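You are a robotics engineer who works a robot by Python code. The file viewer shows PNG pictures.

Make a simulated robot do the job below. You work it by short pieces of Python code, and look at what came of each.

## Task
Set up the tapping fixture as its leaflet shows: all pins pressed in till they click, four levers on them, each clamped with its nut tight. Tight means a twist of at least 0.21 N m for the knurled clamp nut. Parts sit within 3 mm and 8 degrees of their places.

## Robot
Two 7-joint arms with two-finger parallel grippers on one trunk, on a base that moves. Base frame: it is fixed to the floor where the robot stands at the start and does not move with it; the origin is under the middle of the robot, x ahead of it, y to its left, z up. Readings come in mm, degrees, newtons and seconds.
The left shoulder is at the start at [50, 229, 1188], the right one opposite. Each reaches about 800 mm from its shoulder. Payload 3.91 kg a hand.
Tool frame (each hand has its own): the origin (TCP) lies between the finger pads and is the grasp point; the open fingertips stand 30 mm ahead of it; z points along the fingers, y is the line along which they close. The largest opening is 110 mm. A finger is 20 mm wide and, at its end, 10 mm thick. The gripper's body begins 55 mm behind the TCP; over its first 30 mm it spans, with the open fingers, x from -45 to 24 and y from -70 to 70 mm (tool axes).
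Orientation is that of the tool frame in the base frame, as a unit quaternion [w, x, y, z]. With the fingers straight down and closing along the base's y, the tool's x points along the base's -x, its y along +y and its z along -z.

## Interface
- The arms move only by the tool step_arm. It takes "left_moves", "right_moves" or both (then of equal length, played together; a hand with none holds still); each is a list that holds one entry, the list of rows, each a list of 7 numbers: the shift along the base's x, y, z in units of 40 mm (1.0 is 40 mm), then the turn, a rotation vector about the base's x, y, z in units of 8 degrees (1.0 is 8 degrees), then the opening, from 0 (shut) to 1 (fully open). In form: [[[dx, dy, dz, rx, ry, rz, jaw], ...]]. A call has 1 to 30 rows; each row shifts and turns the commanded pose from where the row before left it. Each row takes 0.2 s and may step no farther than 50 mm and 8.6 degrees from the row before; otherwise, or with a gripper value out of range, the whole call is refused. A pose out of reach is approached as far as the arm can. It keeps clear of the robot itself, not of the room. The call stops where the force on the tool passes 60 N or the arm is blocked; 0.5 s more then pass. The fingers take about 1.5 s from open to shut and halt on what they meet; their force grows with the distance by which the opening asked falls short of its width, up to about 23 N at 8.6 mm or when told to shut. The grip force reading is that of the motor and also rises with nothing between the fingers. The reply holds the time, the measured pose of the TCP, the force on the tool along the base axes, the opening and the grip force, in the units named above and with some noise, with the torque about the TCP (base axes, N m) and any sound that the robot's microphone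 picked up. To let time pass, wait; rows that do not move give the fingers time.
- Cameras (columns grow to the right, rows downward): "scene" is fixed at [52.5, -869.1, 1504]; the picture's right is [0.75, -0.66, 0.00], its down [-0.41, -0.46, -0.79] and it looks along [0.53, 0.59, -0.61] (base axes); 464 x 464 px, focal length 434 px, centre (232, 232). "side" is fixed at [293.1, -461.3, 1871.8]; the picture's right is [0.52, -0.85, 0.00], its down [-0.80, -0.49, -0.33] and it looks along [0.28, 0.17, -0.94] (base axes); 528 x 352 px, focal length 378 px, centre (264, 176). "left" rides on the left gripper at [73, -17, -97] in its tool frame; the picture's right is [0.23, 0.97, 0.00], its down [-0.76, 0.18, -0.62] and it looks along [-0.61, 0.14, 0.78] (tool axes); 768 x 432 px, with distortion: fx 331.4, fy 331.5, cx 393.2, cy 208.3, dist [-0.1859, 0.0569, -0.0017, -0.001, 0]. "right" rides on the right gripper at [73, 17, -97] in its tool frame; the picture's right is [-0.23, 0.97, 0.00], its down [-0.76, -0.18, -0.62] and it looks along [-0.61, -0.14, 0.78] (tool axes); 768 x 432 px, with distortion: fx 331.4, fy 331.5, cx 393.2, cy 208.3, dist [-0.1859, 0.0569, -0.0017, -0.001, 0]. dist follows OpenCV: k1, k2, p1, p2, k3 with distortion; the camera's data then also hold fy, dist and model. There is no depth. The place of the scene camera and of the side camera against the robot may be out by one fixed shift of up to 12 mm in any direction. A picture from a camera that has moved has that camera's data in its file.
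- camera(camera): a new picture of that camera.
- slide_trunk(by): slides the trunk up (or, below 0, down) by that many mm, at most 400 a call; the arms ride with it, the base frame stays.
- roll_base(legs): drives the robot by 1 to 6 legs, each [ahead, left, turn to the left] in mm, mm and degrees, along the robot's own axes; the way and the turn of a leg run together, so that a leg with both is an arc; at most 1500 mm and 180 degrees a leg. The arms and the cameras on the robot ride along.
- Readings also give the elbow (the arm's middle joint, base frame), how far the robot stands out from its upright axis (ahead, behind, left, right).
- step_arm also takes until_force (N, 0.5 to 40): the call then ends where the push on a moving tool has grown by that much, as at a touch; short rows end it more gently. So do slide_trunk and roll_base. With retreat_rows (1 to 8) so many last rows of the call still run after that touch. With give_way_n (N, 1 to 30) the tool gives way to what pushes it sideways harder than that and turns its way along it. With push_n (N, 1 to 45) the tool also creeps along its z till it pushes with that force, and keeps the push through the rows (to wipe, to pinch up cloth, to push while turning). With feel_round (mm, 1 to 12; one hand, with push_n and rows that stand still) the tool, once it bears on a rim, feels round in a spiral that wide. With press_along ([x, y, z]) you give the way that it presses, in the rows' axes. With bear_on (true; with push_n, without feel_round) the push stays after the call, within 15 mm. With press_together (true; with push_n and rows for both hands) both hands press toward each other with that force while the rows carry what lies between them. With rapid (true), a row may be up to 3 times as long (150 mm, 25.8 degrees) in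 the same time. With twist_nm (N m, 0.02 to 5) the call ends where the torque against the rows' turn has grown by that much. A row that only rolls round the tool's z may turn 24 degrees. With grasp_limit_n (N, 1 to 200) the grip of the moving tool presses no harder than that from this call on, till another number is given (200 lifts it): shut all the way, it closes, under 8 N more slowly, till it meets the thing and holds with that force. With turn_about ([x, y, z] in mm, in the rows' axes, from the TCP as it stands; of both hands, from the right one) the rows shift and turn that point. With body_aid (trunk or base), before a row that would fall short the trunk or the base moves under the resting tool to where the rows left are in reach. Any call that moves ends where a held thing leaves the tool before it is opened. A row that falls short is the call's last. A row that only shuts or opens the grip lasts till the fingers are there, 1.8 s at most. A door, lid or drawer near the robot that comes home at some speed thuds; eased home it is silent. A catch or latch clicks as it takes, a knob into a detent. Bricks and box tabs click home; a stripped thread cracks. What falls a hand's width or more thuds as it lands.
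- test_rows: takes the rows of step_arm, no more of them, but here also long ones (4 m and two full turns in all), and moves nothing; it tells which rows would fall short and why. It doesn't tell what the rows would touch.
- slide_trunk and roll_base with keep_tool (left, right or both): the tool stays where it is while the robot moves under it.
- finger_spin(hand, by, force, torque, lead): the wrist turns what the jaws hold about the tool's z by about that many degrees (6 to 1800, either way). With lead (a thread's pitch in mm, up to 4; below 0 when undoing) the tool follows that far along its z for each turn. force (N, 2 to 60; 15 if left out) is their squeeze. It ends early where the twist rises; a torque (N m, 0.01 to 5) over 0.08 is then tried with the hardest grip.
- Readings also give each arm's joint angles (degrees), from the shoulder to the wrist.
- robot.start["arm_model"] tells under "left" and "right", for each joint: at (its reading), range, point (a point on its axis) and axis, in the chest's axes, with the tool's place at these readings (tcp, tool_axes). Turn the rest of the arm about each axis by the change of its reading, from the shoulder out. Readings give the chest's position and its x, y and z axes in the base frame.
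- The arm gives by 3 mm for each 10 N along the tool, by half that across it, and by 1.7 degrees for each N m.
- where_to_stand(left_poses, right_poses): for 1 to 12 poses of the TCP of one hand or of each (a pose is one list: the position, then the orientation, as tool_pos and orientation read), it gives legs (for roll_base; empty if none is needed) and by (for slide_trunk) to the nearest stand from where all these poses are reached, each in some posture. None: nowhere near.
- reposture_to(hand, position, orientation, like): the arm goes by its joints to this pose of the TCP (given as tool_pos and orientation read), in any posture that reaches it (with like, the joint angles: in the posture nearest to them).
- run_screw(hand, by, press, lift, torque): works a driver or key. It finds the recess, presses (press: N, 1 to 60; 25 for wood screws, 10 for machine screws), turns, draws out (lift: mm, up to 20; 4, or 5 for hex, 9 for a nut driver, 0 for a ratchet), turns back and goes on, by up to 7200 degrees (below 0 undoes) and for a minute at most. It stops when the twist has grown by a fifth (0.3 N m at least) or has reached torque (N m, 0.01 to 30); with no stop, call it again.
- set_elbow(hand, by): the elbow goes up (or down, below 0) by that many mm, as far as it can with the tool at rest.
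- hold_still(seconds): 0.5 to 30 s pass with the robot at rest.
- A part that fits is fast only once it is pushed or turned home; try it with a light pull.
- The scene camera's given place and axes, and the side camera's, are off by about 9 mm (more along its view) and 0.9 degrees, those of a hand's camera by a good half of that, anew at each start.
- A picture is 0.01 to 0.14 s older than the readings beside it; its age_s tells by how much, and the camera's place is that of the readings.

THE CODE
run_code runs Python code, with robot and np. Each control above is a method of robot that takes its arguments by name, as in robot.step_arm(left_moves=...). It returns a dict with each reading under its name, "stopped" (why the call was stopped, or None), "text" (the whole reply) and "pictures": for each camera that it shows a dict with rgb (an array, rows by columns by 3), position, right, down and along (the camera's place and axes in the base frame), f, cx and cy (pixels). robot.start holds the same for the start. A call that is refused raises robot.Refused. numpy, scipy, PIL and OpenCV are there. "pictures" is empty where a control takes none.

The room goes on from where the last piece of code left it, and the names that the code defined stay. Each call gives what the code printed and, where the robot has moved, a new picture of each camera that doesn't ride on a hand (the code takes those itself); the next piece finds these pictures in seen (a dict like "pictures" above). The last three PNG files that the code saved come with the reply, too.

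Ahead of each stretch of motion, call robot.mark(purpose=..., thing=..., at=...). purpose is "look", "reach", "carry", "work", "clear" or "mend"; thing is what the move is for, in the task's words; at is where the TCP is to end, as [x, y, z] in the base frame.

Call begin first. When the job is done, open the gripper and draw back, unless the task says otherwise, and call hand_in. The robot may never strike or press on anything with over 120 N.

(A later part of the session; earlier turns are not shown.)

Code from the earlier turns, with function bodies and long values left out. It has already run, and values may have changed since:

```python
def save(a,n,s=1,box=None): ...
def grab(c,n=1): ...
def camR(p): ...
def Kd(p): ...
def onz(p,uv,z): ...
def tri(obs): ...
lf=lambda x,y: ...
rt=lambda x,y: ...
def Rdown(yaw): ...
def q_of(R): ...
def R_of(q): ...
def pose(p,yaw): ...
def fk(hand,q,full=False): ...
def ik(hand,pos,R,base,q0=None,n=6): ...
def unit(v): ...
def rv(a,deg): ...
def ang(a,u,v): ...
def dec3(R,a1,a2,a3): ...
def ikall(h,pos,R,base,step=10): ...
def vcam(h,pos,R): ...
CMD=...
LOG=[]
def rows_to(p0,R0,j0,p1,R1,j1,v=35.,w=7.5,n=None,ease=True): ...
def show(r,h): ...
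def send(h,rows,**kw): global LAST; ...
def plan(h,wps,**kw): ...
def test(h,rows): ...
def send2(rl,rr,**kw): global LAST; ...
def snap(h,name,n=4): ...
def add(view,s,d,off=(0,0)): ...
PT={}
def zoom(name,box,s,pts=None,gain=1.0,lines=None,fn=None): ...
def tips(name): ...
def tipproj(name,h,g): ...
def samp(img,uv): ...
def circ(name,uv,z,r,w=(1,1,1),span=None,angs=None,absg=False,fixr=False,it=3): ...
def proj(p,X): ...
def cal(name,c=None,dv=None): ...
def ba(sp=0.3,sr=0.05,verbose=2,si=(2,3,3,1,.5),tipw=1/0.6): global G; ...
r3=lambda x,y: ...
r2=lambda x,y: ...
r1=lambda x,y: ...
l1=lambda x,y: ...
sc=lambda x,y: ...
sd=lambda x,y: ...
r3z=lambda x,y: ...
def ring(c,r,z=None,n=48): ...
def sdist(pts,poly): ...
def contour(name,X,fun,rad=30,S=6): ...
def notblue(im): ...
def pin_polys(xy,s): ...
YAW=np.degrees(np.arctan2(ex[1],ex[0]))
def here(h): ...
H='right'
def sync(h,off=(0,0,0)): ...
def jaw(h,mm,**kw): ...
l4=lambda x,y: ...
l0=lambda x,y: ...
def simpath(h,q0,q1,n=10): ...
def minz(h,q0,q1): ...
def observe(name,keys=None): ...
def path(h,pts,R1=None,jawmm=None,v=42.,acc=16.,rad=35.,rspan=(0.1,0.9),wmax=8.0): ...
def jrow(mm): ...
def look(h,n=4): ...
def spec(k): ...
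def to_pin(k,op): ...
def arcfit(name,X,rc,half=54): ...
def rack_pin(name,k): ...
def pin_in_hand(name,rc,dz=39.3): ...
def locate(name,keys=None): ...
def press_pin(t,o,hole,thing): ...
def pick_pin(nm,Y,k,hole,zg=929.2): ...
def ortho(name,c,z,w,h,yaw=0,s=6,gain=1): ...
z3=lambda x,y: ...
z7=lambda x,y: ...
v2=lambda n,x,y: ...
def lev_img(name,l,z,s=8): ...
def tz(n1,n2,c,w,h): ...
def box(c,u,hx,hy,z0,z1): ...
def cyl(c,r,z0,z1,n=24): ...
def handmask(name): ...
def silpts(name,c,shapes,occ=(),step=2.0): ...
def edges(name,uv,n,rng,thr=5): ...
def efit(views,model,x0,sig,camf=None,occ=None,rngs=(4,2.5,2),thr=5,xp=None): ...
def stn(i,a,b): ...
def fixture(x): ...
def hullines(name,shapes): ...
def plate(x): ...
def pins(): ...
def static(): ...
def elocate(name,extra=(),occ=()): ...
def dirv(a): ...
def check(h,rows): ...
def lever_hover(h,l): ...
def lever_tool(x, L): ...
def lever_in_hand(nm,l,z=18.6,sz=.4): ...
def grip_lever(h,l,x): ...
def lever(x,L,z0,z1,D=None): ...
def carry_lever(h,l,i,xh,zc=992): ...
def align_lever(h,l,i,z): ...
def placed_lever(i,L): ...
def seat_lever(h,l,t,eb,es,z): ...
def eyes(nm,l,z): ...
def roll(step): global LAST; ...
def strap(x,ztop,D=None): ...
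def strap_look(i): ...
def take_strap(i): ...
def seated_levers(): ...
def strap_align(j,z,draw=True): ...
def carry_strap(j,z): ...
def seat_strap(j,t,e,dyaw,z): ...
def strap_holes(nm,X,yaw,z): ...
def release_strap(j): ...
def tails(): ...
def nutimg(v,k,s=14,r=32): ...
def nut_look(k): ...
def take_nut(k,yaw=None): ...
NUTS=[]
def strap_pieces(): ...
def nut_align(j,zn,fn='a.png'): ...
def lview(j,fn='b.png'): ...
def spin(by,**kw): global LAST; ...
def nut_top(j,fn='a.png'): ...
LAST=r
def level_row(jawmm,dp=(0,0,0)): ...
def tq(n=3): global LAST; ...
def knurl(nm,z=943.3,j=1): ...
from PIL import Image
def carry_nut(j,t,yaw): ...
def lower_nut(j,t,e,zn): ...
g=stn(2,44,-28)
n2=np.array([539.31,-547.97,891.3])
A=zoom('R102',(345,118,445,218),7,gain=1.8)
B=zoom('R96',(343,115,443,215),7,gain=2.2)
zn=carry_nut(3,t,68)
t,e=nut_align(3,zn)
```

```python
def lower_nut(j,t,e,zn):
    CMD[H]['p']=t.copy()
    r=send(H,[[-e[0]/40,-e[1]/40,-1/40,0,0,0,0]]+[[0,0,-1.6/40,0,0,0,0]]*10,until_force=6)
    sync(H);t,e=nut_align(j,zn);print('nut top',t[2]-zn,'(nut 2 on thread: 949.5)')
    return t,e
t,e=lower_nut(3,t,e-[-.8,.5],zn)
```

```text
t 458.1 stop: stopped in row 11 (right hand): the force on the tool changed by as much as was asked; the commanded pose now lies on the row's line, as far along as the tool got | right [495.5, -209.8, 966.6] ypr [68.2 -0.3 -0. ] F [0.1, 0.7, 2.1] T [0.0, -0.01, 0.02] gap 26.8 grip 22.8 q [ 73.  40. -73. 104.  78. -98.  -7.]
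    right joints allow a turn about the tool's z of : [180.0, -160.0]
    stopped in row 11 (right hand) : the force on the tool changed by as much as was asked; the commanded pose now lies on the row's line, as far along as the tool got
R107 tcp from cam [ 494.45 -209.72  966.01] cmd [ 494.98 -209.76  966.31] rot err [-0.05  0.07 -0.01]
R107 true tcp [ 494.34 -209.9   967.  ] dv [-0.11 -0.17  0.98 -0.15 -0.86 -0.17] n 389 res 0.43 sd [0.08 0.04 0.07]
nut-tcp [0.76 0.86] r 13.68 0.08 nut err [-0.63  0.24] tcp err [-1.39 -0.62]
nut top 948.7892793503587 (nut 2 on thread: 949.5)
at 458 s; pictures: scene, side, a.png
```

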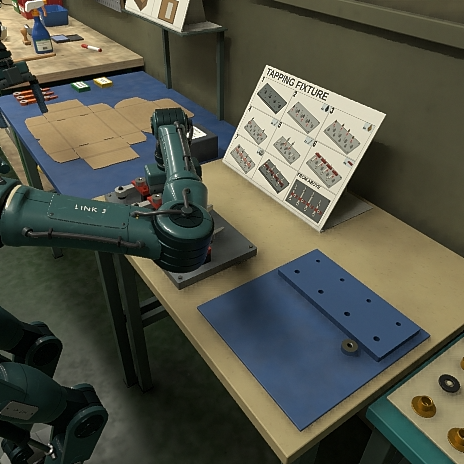

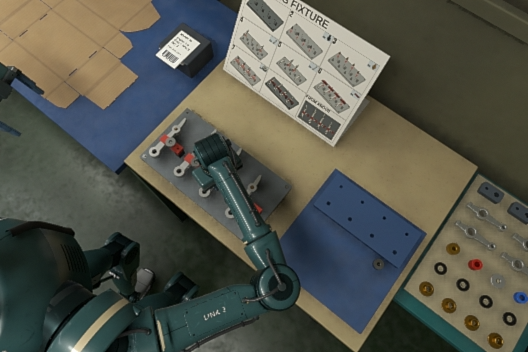

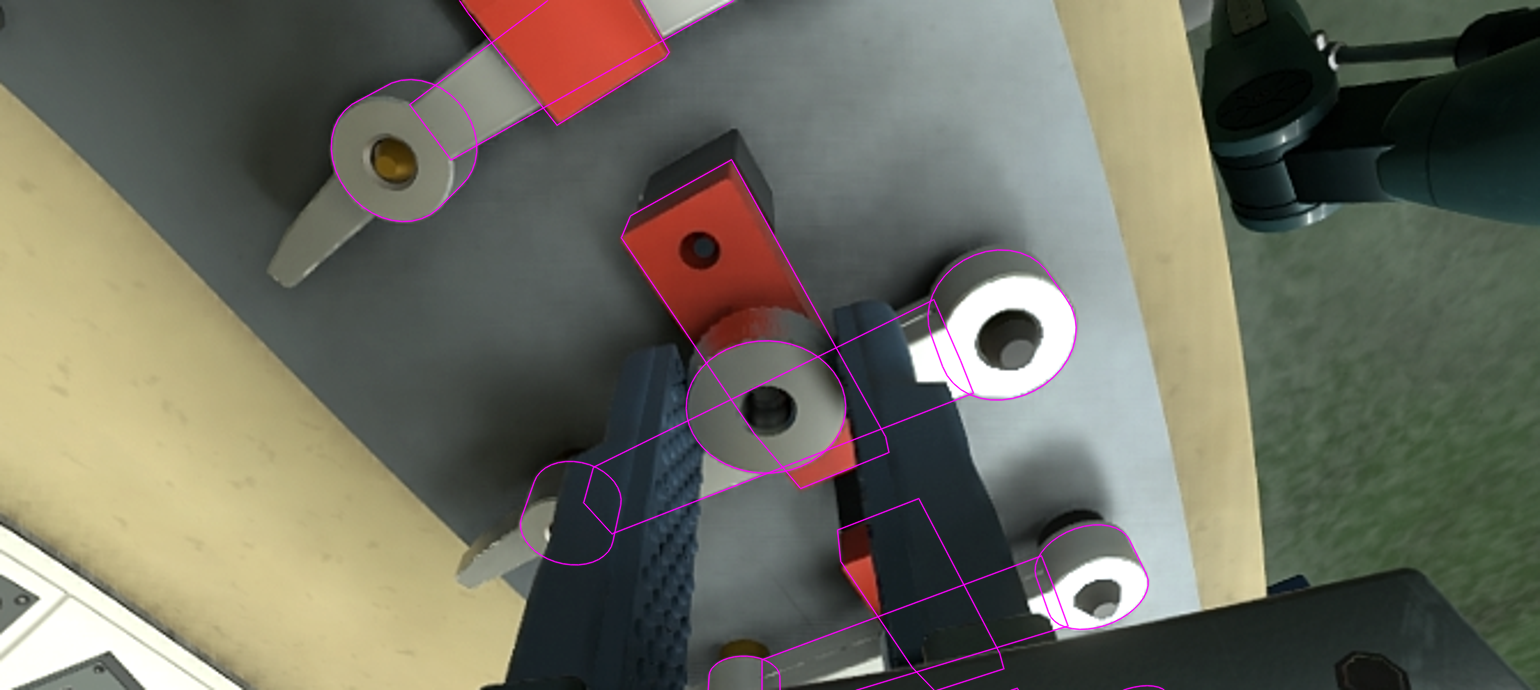

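```python
robot.mark(purpose='work',thing='knurled clamp nut',at=[*stn(3,44,-28)[:2],961.5])
r=spin(1800,torque=0.3); print(r['right_elbow'])
sync(H); nut_top(3); lview(3)
```

```text
t 527.9 stop: the twist at the wrist rose to the torque asked for | right [497.2, -207.6, 962.4] ypr [64.8  0.6 -0. ] F [0.4, 0.1, -0.1] T [0.03, -0.02, 0.01] gap 42.0 grip 0.0 q [  62.   36.  -60.  104.   70. -107.   -6.]
    left_mean force : [0.06, -0.29, 0.35]
    right_mean force : [0.19, 0.4, -0.03]
    fingers rolled : 1500.0
    strokes : 12
[329.6, -443.7, 1073.0]
R108 tcp from cam [ 495.02 -208.91  961.39] cmd [ 496.11 -208.25  961.89] rot err [-0.    0.   -0.02]
R108 true tcp [ 495.07 -209.08  962.37] dv [ 0.05 -0.18  0.98 -0.03 -0.48 -0.06] n 368 res 0.41 sd [0.07 0.04 0.05]
nut top z 943.75 (seated 943.3) r 13.68 0.07 tcp err [-0.66  0.2 ] tcp z 962.37
L109 tcp from cam [ 369.05  278.68 1070.12] cmd [ 369.57  278.69 1070.61] rot err [-0.05 -0.07 -0.01]
at 528 s; pictures: scene, side, a.png, b.png
```

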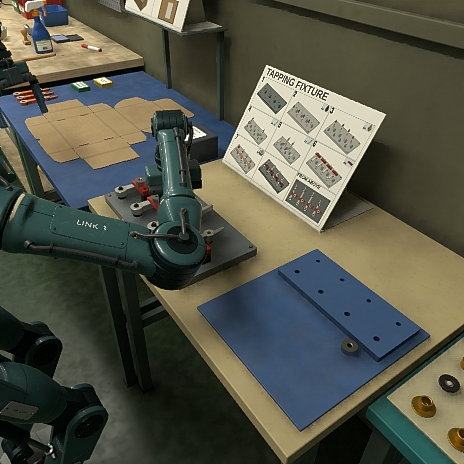

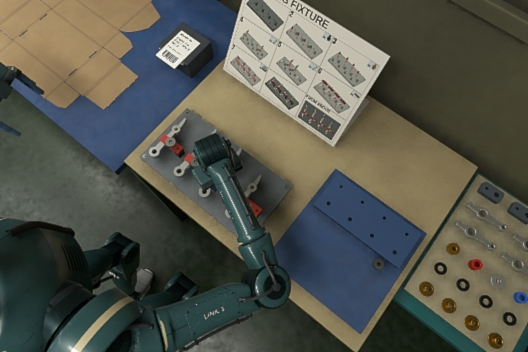

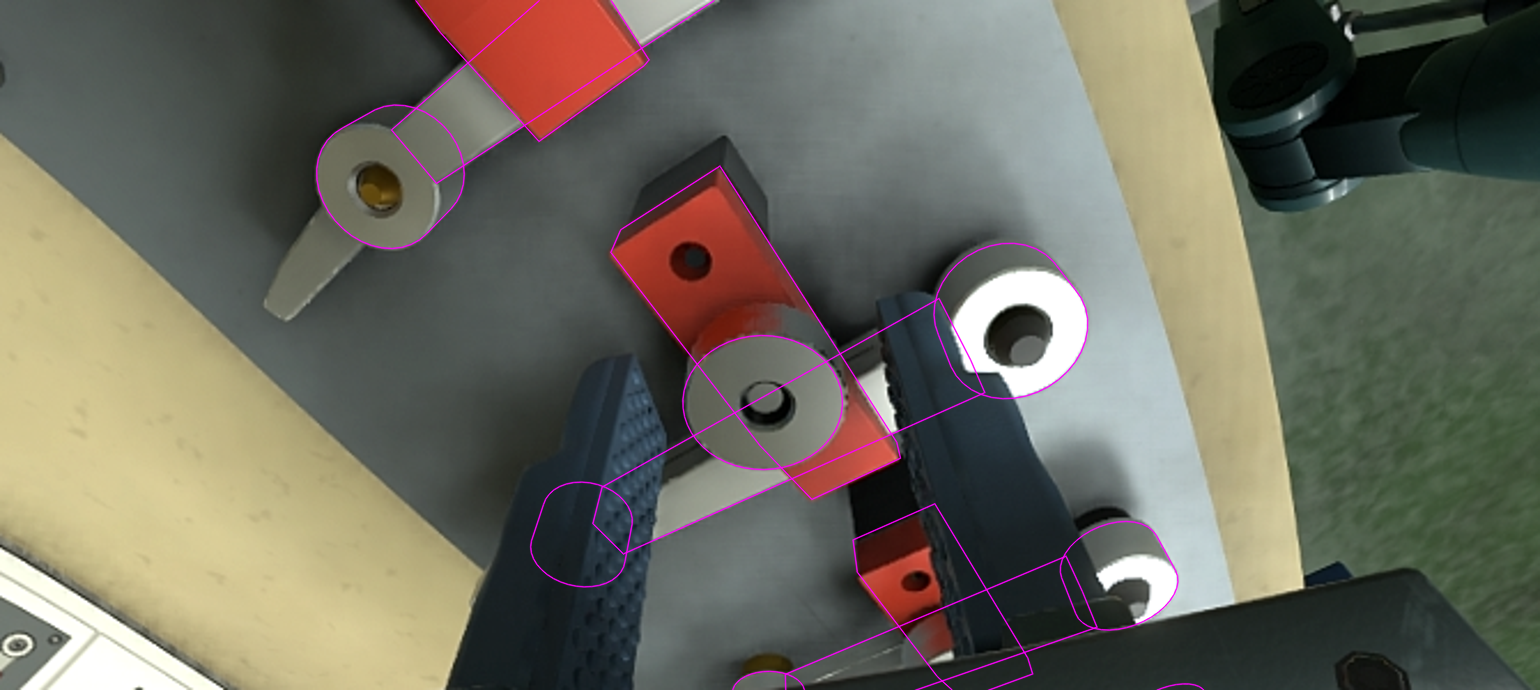

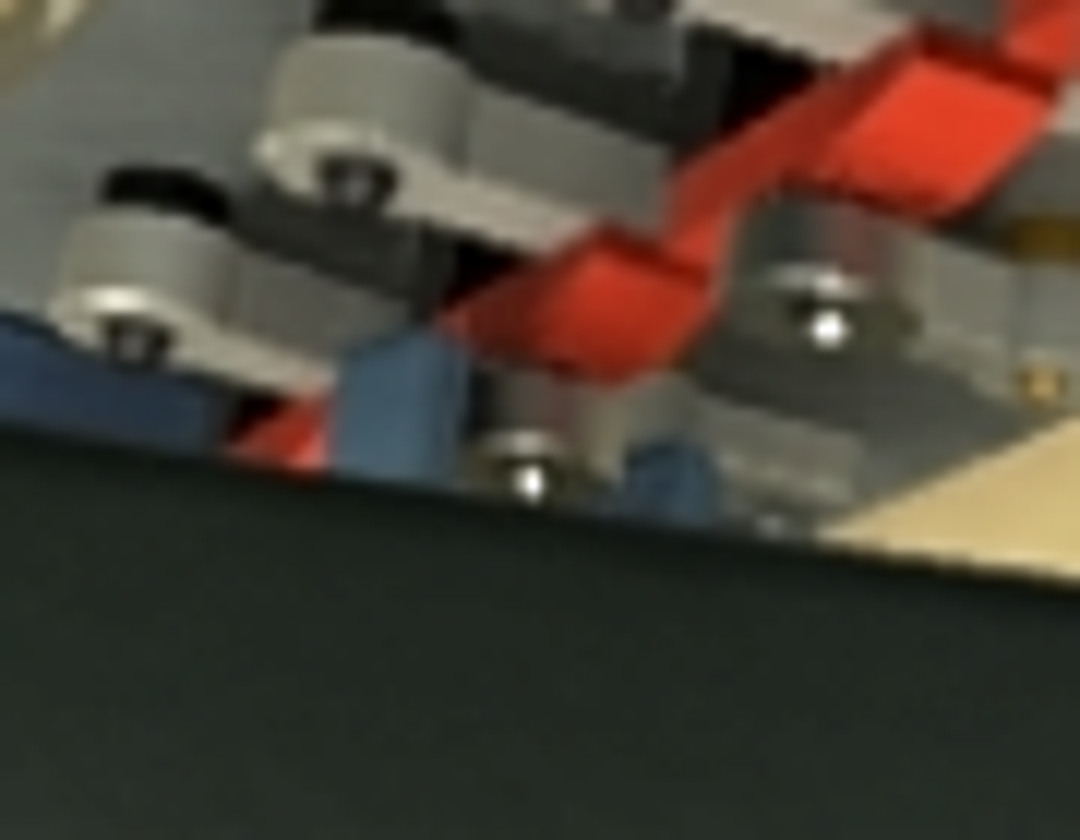

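```python
NUTS.append(cyl(stn(3,44,-28),14.5,927.6,944))
am=robot.start['arm_model']['right']
print({k:(v if k!='joints' else None) for k,v in am.items()} if isinstance(am,dict) else am)
if isinstance(am,dict) and 'joints' in am: print([j['range'] for j in am['joints']])
p=CMD[H]['p'];g=PT['N4'][:2]
rows=path(H,[[p[0],p[1],992],[*g,988],[*g,909]],YAW+15,37,rad=[12,35])
print(len(rows),robot.test_rows(right_moves=[[[float(x) for x in r] for r in rows]])['text'])
```

```text
{'at': [9.93, 117.88, 18.06, 112.4, 127.38, -103.05, 28.86], 'range': [[-66.0, 170.0], [-23.0, 147.0], [-147.0, 147.0], [2.0, 144.0], [-164.0, 164.0], [-115.0, 115.0], [-172.0, 172.0]], 'point': [[50.0, -164.6, 0.0], [50.0, -229.0, 0.0], [42.5, -311.2, 42.8], [42.8, -500.1, 151.5], [129.9, -470.1, 185.0], [303.9, -374.1, 231.0], [303.9, -374.1, 176.0]], 'axis': [[0.0, -1.0, 0.0], [-0.985, 0.0, -0.1724], [-0.0806, -0.8839, 0.4606], [-0.4504, 0.4446, 0.7743], [0.8528, 0.471, 0.2256], [0.4835, -0.8754, -0.0002], [-0.0002, 0.0001, -1.0]], 'slides': [False, False, False, False, False, False, False], 'tcp': [303.9, -374.0, 41.0], 'tool_axes': [[-1.0, -0.0009, 0.0002], [-0.0009, 1.0, 0.0001], [-0.0002, 0.0001, -1.0]]}
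16 every row is in reach
at 528 s; pictures: scene, side
```

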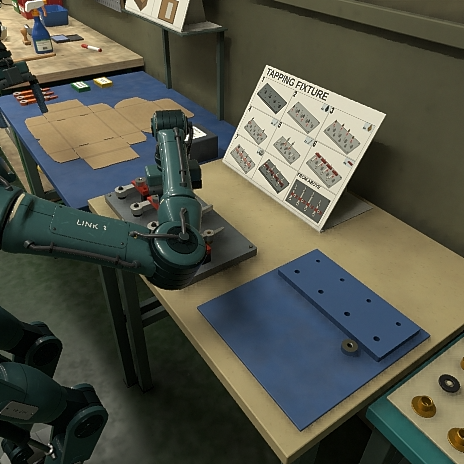

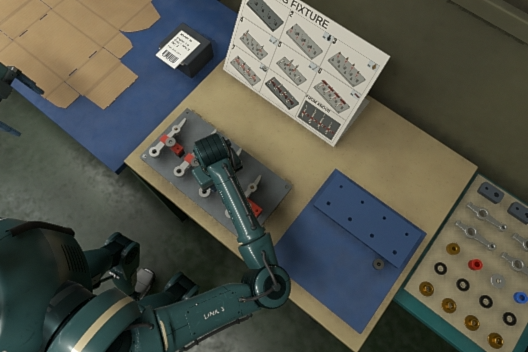

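```python
t,d=take_nut('N4',YAW+15);print(LAST['right_elbow'])
```

```text
t 531.6 stop: None | right [534.0, -660.8, 933.1] ypr [ 8.4 -0.1  0.2] F [-0.5, -0.1, 0.0] T [-0.02, 0.0, -0.01] gap 37.2 grip 0.1 q [ 71.  58. -62.  39.  76. -89. -30.]
    right joints allow a turn about the tool's z of : [200.0, -140.0]
R110 tcp from cam [ 535.06 -661.09  933.33] cmd [ 535.53 -660.21  932.  ] rot err [ 0.29 -0.04  0.13]
R110 ['Hk1', 'Hk2', 'Hk4', 'Hg4'] true tcp [ 535.55 -661.19  932.99] dv [ 0.49 -0.1  -0.33  0.01  0.01 -0.04] max px 0.1365
nut [ 535.66 -659.85  891.3 ] 13.53 0.06 was [ 535.53 -660.21  891.25]
t 533.0 stop: None | right [536.0, -660.7, 909.2] ypr [ 8.4 -0.1  0.2] F [-0.6, -0.7, -0.3] T [0.0, -0.02, 0.0] gap 37.2 grip 0.1 q [ 68.  57. -62.  36.  76. -86. -31.]
    right joints allow a turn about the tool's z of : [200.0, -140.0]
R111 tcp from cam [ 535.85 -660.84  908.99] cmd [ 535.66 -659.85  909.1 ] rot err [ 0.36 -0.1   0.15]
R111 ['Hk1', 'Hk4'] true tcp [ 536.05 -660.94  908.65] dv [ 0.2  -0.1  -0.34 -0.01  0.   -0.01] max px 0.0195
nut [ 535.83 -659.87  891.3 ] 13.54 0.04 was [ 535.53 -660.21  891.25]
off [-0.22  1.07]
[269.0, -527.3, 1123.2]
at 533 s; pictures: scene, side, a.png
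```

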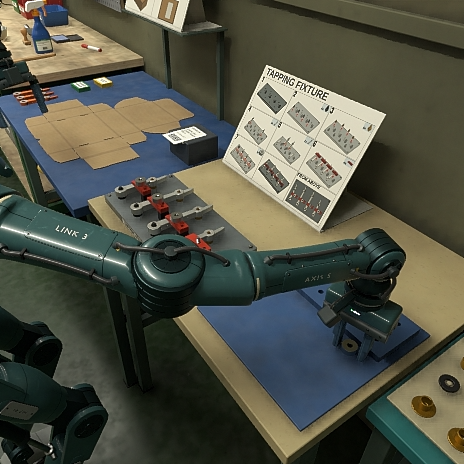

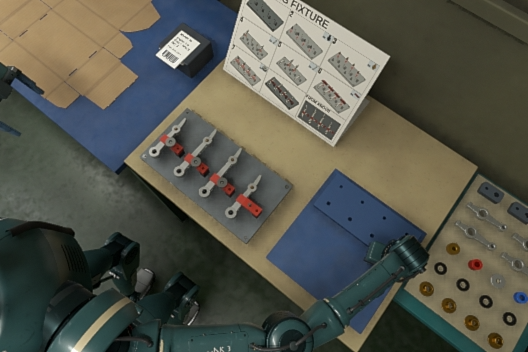

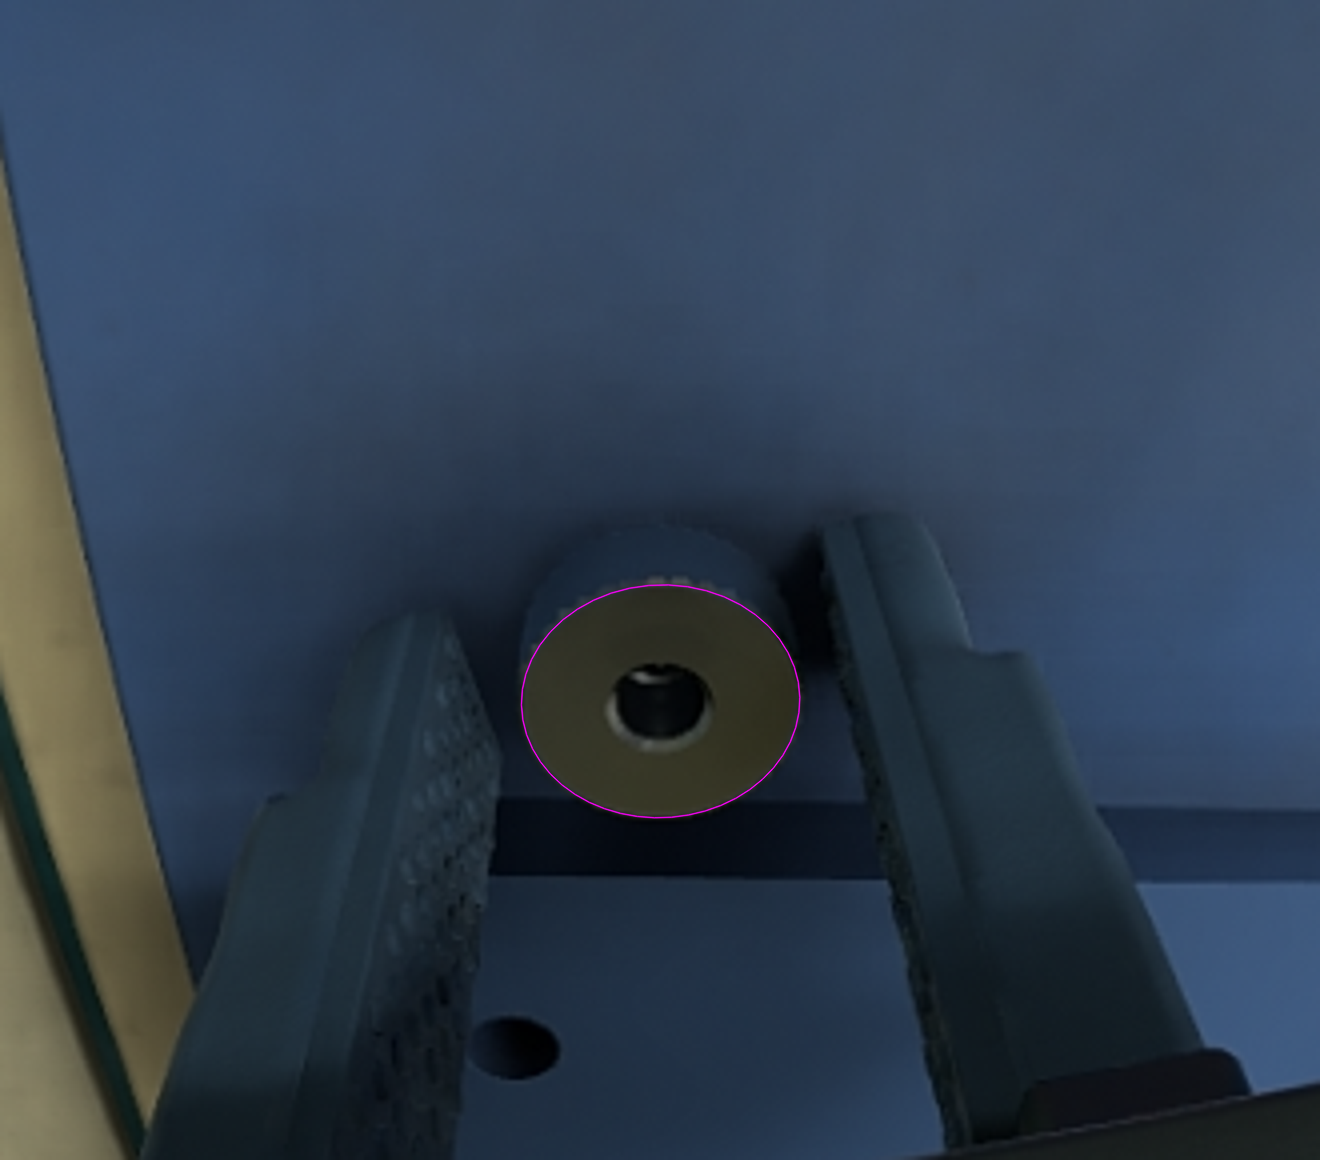

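```python
zn=carry_nut(4,t,55)
t,e=nut_align(4,zn);print(LAST['right_elbow'],zn)
```

```text
t 533.8 stop: None | right [536.0, -660.7, 909.3] ypr [ 8.4 -0.1  0.2] F [0.5, 0.9, 0.3] T [-0.01, 0.01, 0.0] gap 26.9 grip 23.1 q [ 68.  57. -62.  37.  76. -86. -31.]
    left_mean force : [-0.11, 0.37, -0.05]
    right_mean force : [-0.17, -0.15, -0.09]
    right joints allow a turn about the tool's z of : [200.0, -140.0]
t 537.3 stop: None | right [484.5, -298.2, 977.8] ypr [55.   0.1 -0.1] F [-0.4, 0.0, -0.5] T [0.0, 0.0, -0.02] gap 26.9 grip 22.9 q [  67.   54.  -64.  108.   79. -101.   -4.]
    right joints allow a turn about the tool's z of : [180.0, -160.0]
R112 tcp from cam [ 483.45 -299.38  978.06] cmd [ 484.8 -300.8  978. ] rot err [-0.22 -0.05  0.15]
R112 true tcp [ 483.52 -299.11  978.69] dv [ 0.07  0.27  0.63 -0.01 -0.09 -0.16] n 283 res 0.32 sd [0.08 0.05 0.08]
nut-tcp [-0.21 -0.36] r 13.63 0.11 nut err [-1.49  1.33] tcp err [-1.29  1.68]
[281.7, -513.1, 1114.6] 17.346380364452898
at 537 s; pictures: scene, side, a.png
```

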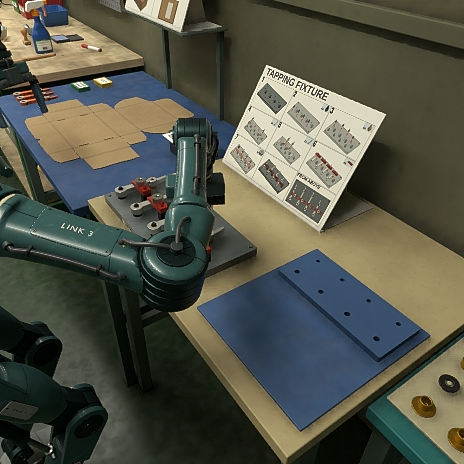

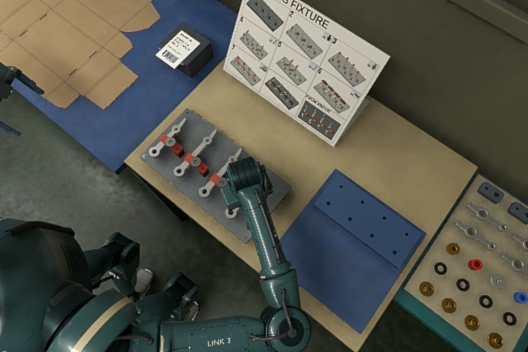

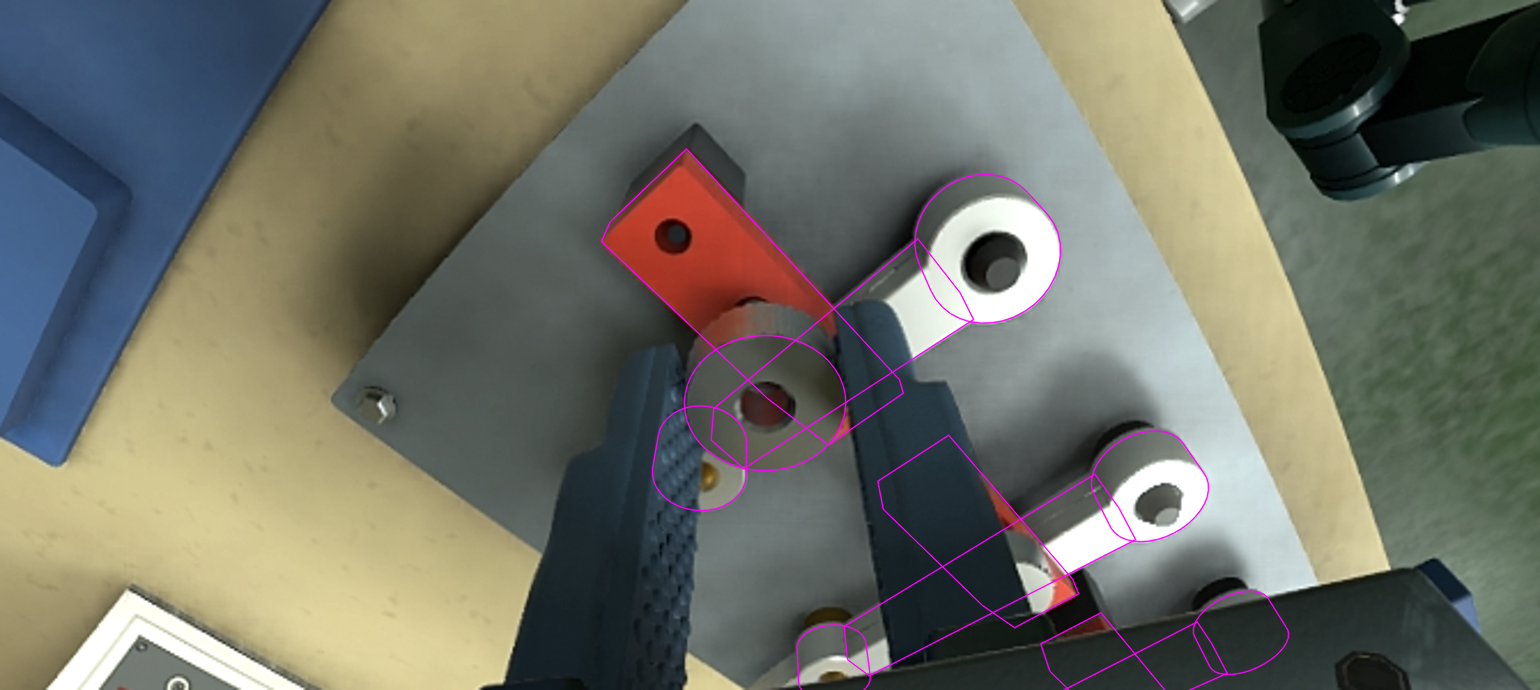

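```python
t,e=lower_nut(4,t,e-[-.7,.3],zn)
```

```text
t 540.1 stop: stopped in row 11 (right hand): the force on the tool changed by as much as was asked; the commanded pose now lies on the row's line, as far along as the tool got | right [484.4, -300.8, 967.3] ypr [55.  0.  0.] F [0.3, 0.1, 0.6] T [0.05, -0.02, 0.03] gap 26.8 grip 23.1 q [ 66.  54. -65. 108.  78. -99.  -5.]
    right joints allow a turn about the tool's z of : [180.0, -160.0]
    stopped in row 11 (right hand) : the force on the tool changed by as much as was asked; the commanded pose now lies on the row's line, as far along as the tool got
R113 tcp from cam [ 484.4  -300.59  966.7 ] cmd [ 484.4  -300.69  967.  ] rot err [-0.08 -0.07  0.01]
R113 true tcp [ 484.6  -300.58  966.28] dv [ 0.19  0.   -0.42  0.07 -0.   -0.1 ] n 268 res 0.36 sd [0.06 0.05 0.1 ]
nut-tcp [-0.08 -0.33] r 13.63 0.16 nut err [-0.28 -0.12] tcp err [-0.2   0.21]
nut top 948.9364031106461 (nut 2 on thread: 949.5)
at 540 s; pictures: scene, side, a.png
```

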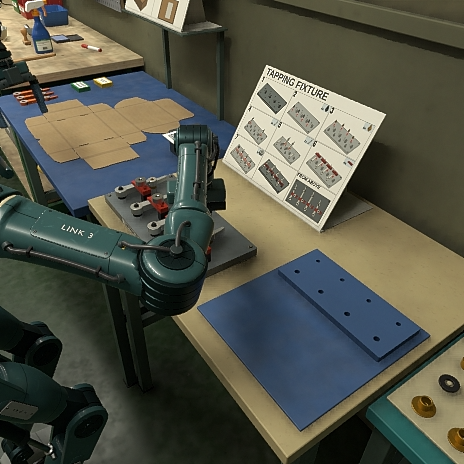

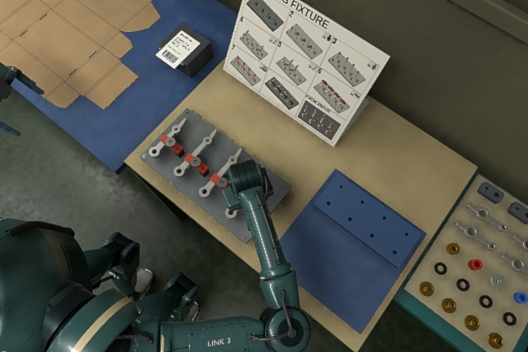

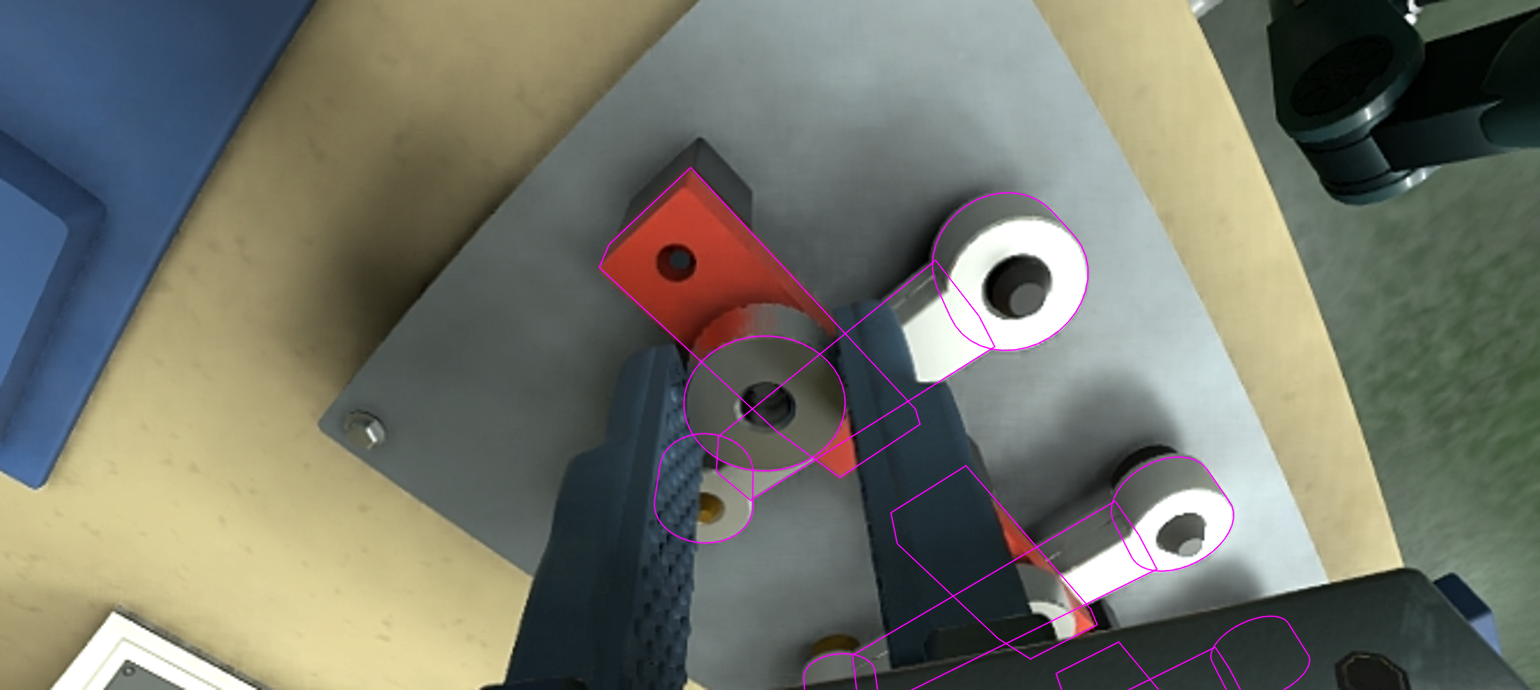

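```python
robot.mark(purpose='work',thing='knurled clamp nut',at=[*stn(4,44,-28)[:2],961.5])
r=spin(1800,torque=0.3); print(r['right_elbow'])
sync(H); nut_top(4)
```

```text
t 609.9 stop: the twist at the wrist rose to the torque asked for | right [485.1, -298.9, 957.6] ypr [ 2.7  0.1 -0.1] F [0.5, 0.4, 0.2] T [0.03, 0.01, -0.02] gap 41.9 grip 0.0 q [  51.   48.  -46.  108.   69. -109.   44.]
    left_mean force : [-0.3, -0.17, 0.05]
    right_mean force : [-0.05, -0.47, 0.02]
    fingers rolled : 1548.0
    strokes : 12
[276.8, -495.6, 1060.6]
R114 tcp from cam [ 482.98 -300.28  960.03] cmd [ 484.04 -299.59  958.81] rot err [-0.01 -0.02 -0.02]
R114 true tcp [ 483.91 -300.88  960.18] dv [ 0.93 -0.6   0.15  0.09  0.25 -0.02] n 538 res 0.33 sd [0.05 0.03 0.08]
nut top z 943.71 (seated 943.3) r 13.64 0.13 tcp err [-0.89 -0.08] tcp z 960.18
at 610 s; pictures: scene, side, a.png
```

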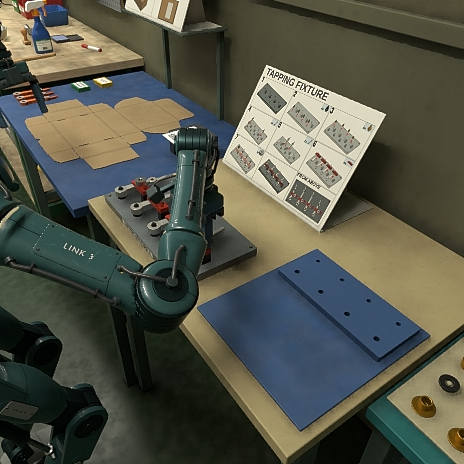

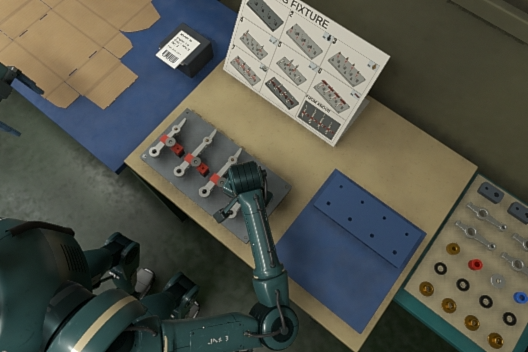

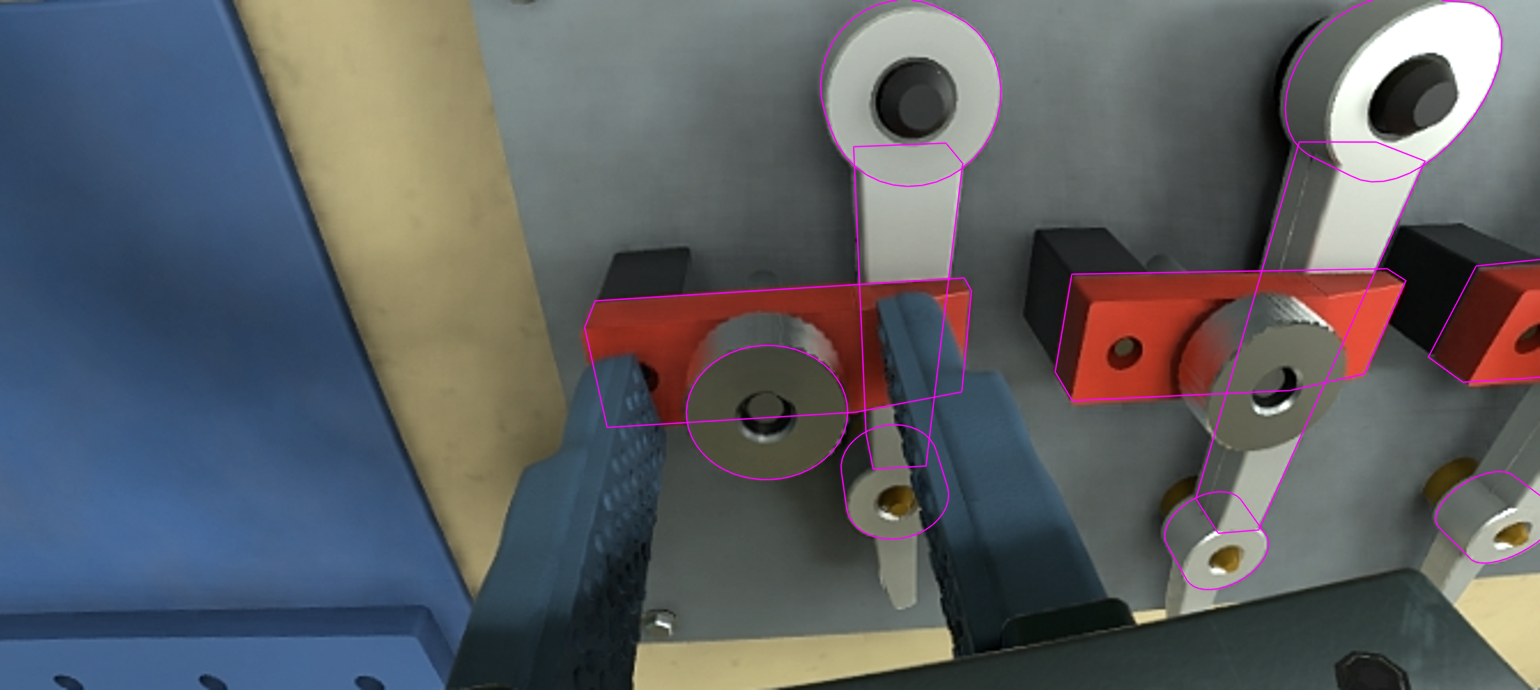

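```python
NUTS.append(cyl(stn(4,44,-28),14.5,927.6,944))
p=CMD[H]['p'];E=[420,-400,1080]
robot.mark(purpose='clear',thing='tapping fixture',at=E)
rows=path(H,[[p[0],p[1],1030],E],None,110,rad=[35],v=36,acc=12)
rows[0][6]=42/110;rows[1][6]=42/110
send(H,check(H,rows));print(LAST['right_elbow'])
nm=look(H,6)
rg=[ring(stn(j,44,-28),13.6,943.7) for j in (1,2,3,4)]
zoom(nm,(0,0,768,432),2,gain=1.1,fn='a.png')
nl=look('left',6);u=proj(cal(nl),stn(2,44,-28)+[0,0,30])[0].astype(int)
zoom(nl,(u[0]-80,u[1]-70,u[0]+100,u[1]+40),7,lines=rg,gain=1.4,fn='b.png')
s=grab('scene',6)['rgb'];d_=grab('side',6)['rgb']
A=Image.fromarray(s).crop((90,55,400,300)).resize((930,735),Image.LANCZOS);B=Image.fromarray(d_).crop((125,0,385,260)).resize((735,735),Image.LANCZOS)
Image.fromarray(np.hstack([np.array(A),np.array(B)])).save('c.png')
```

```text
t 612.2 stop: None | right [418.9, -399.5, 1081.8] ypr [ 2.9  0.2 -0.1] F [0.2, 0.1, -0.2] T [-0.01, -0.05, 0.04] gap 109.6 grip 0.1 q [  75.   74.  -56.  116.   95. -110.   38.]
    right joints allow a turn about the tool's z of : [130.0, -210.0]
[191.3, -570.4, 1171.2]
R115 tcp from cam [ 418.75 -400.56 1082.43] cmd [ 420. -400. 1080.] rot err [0.1  0.2  0.08]
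L116 tcp from cam [ 369.06  278.68 1070.13] cmd [ 369.57  278.69 1070.61] rot err [-0.05 -0.07  0.  ]
at 612 s; pictures: scene, side, a.png, b.png, c.png
```

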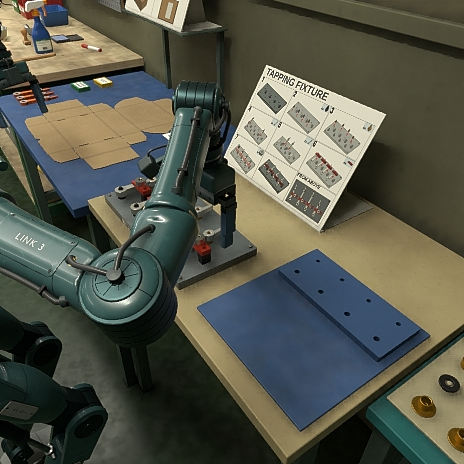

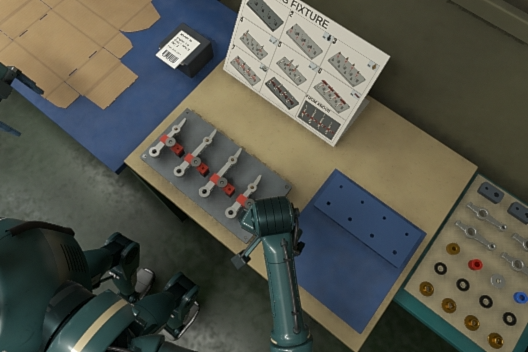

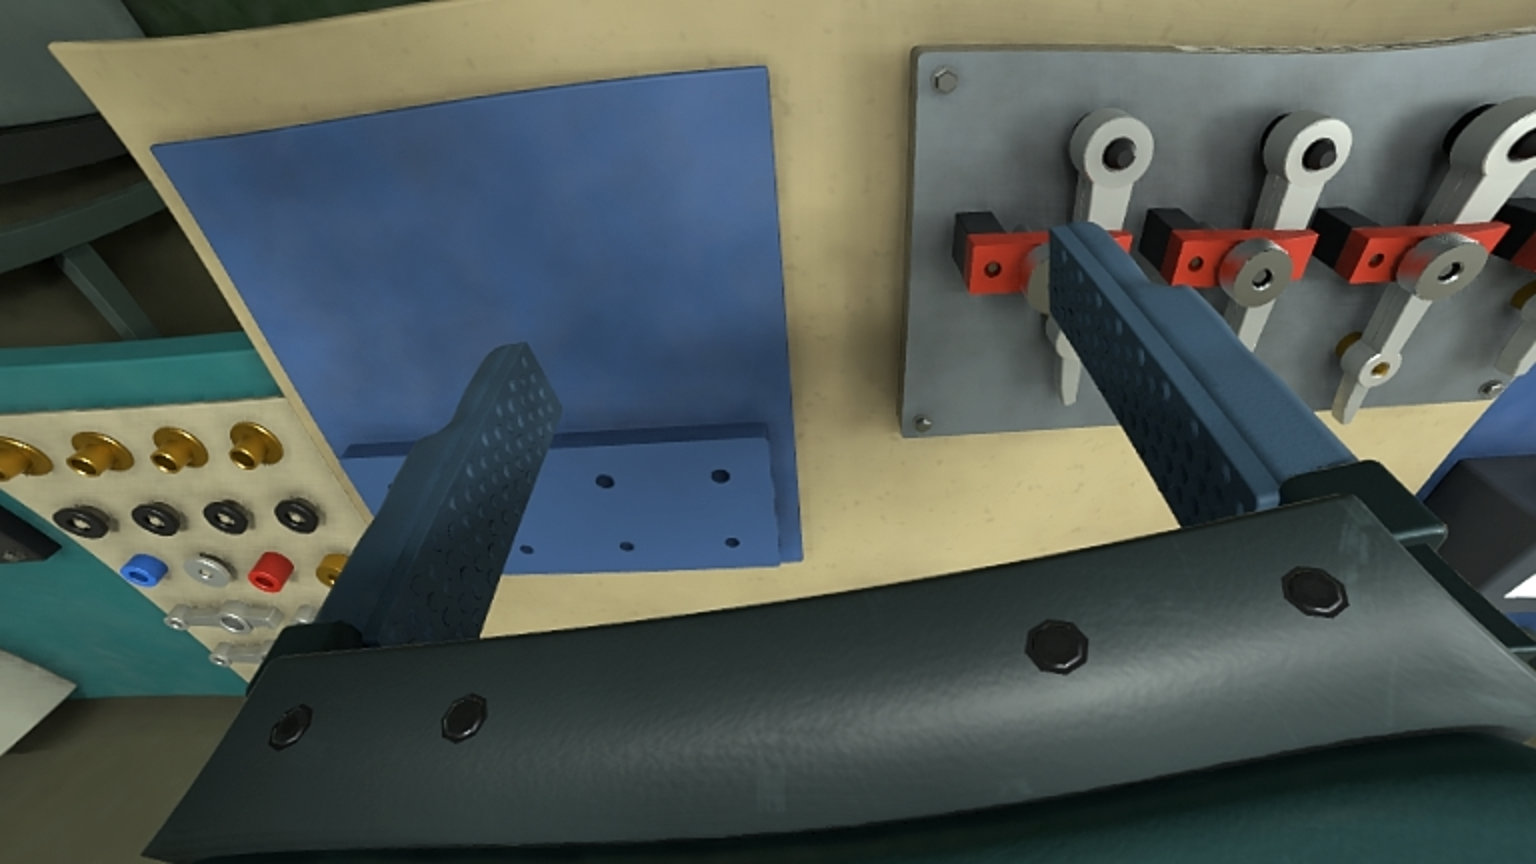

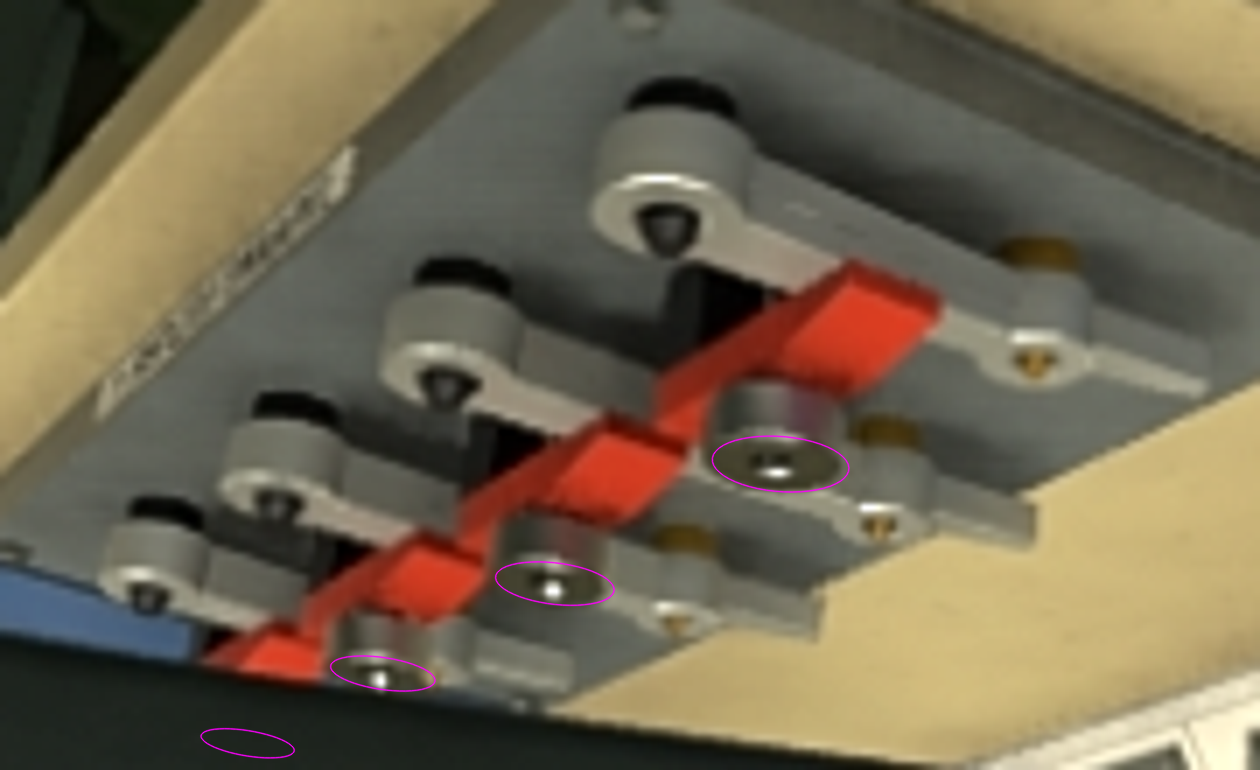

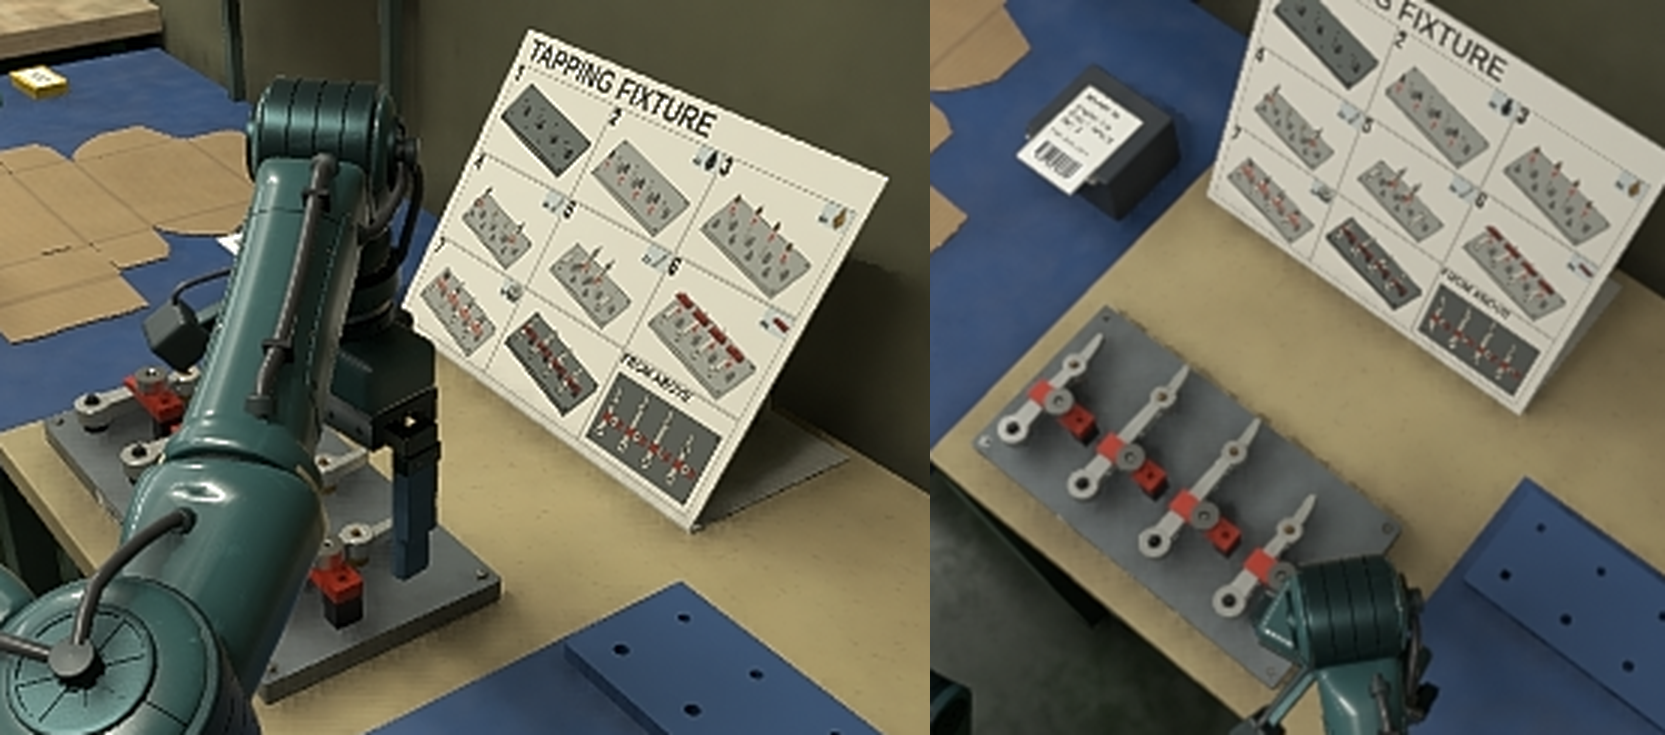

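```python
P0=robot.start['pictures']
Image.fromarray(np.hstack([P0['scene']['rgb'],s])).resize((1624,812),Image.LANCZOS).save('a.png')
Image.fromarray(np.hstack([P0['side']['rgb'],d_])).resize((1690,563),Image.LANCZOS).save('b.png')
print([(L['time'],[ (k,L[k]) for k in L if 'sound' in k or 'heard' in k]) for L in LOG if any('sound' in k or 'heard' in k for k in L)])
```

```text
[(25.1, [('heard', 'snap')]), (38.5, [('heard', 'snap')]), (53.3, [('heard', 'snap')]), (68.8, [('heard', 'snap')]), (83.9, [('heard', 'snap')]), (99.0, [('heard', 'snap')]), (113.9, [('heard', 'snap')]), (128.8, [('heard', 'snap')])]
at 612 s; pictures: a.png, b.png
```

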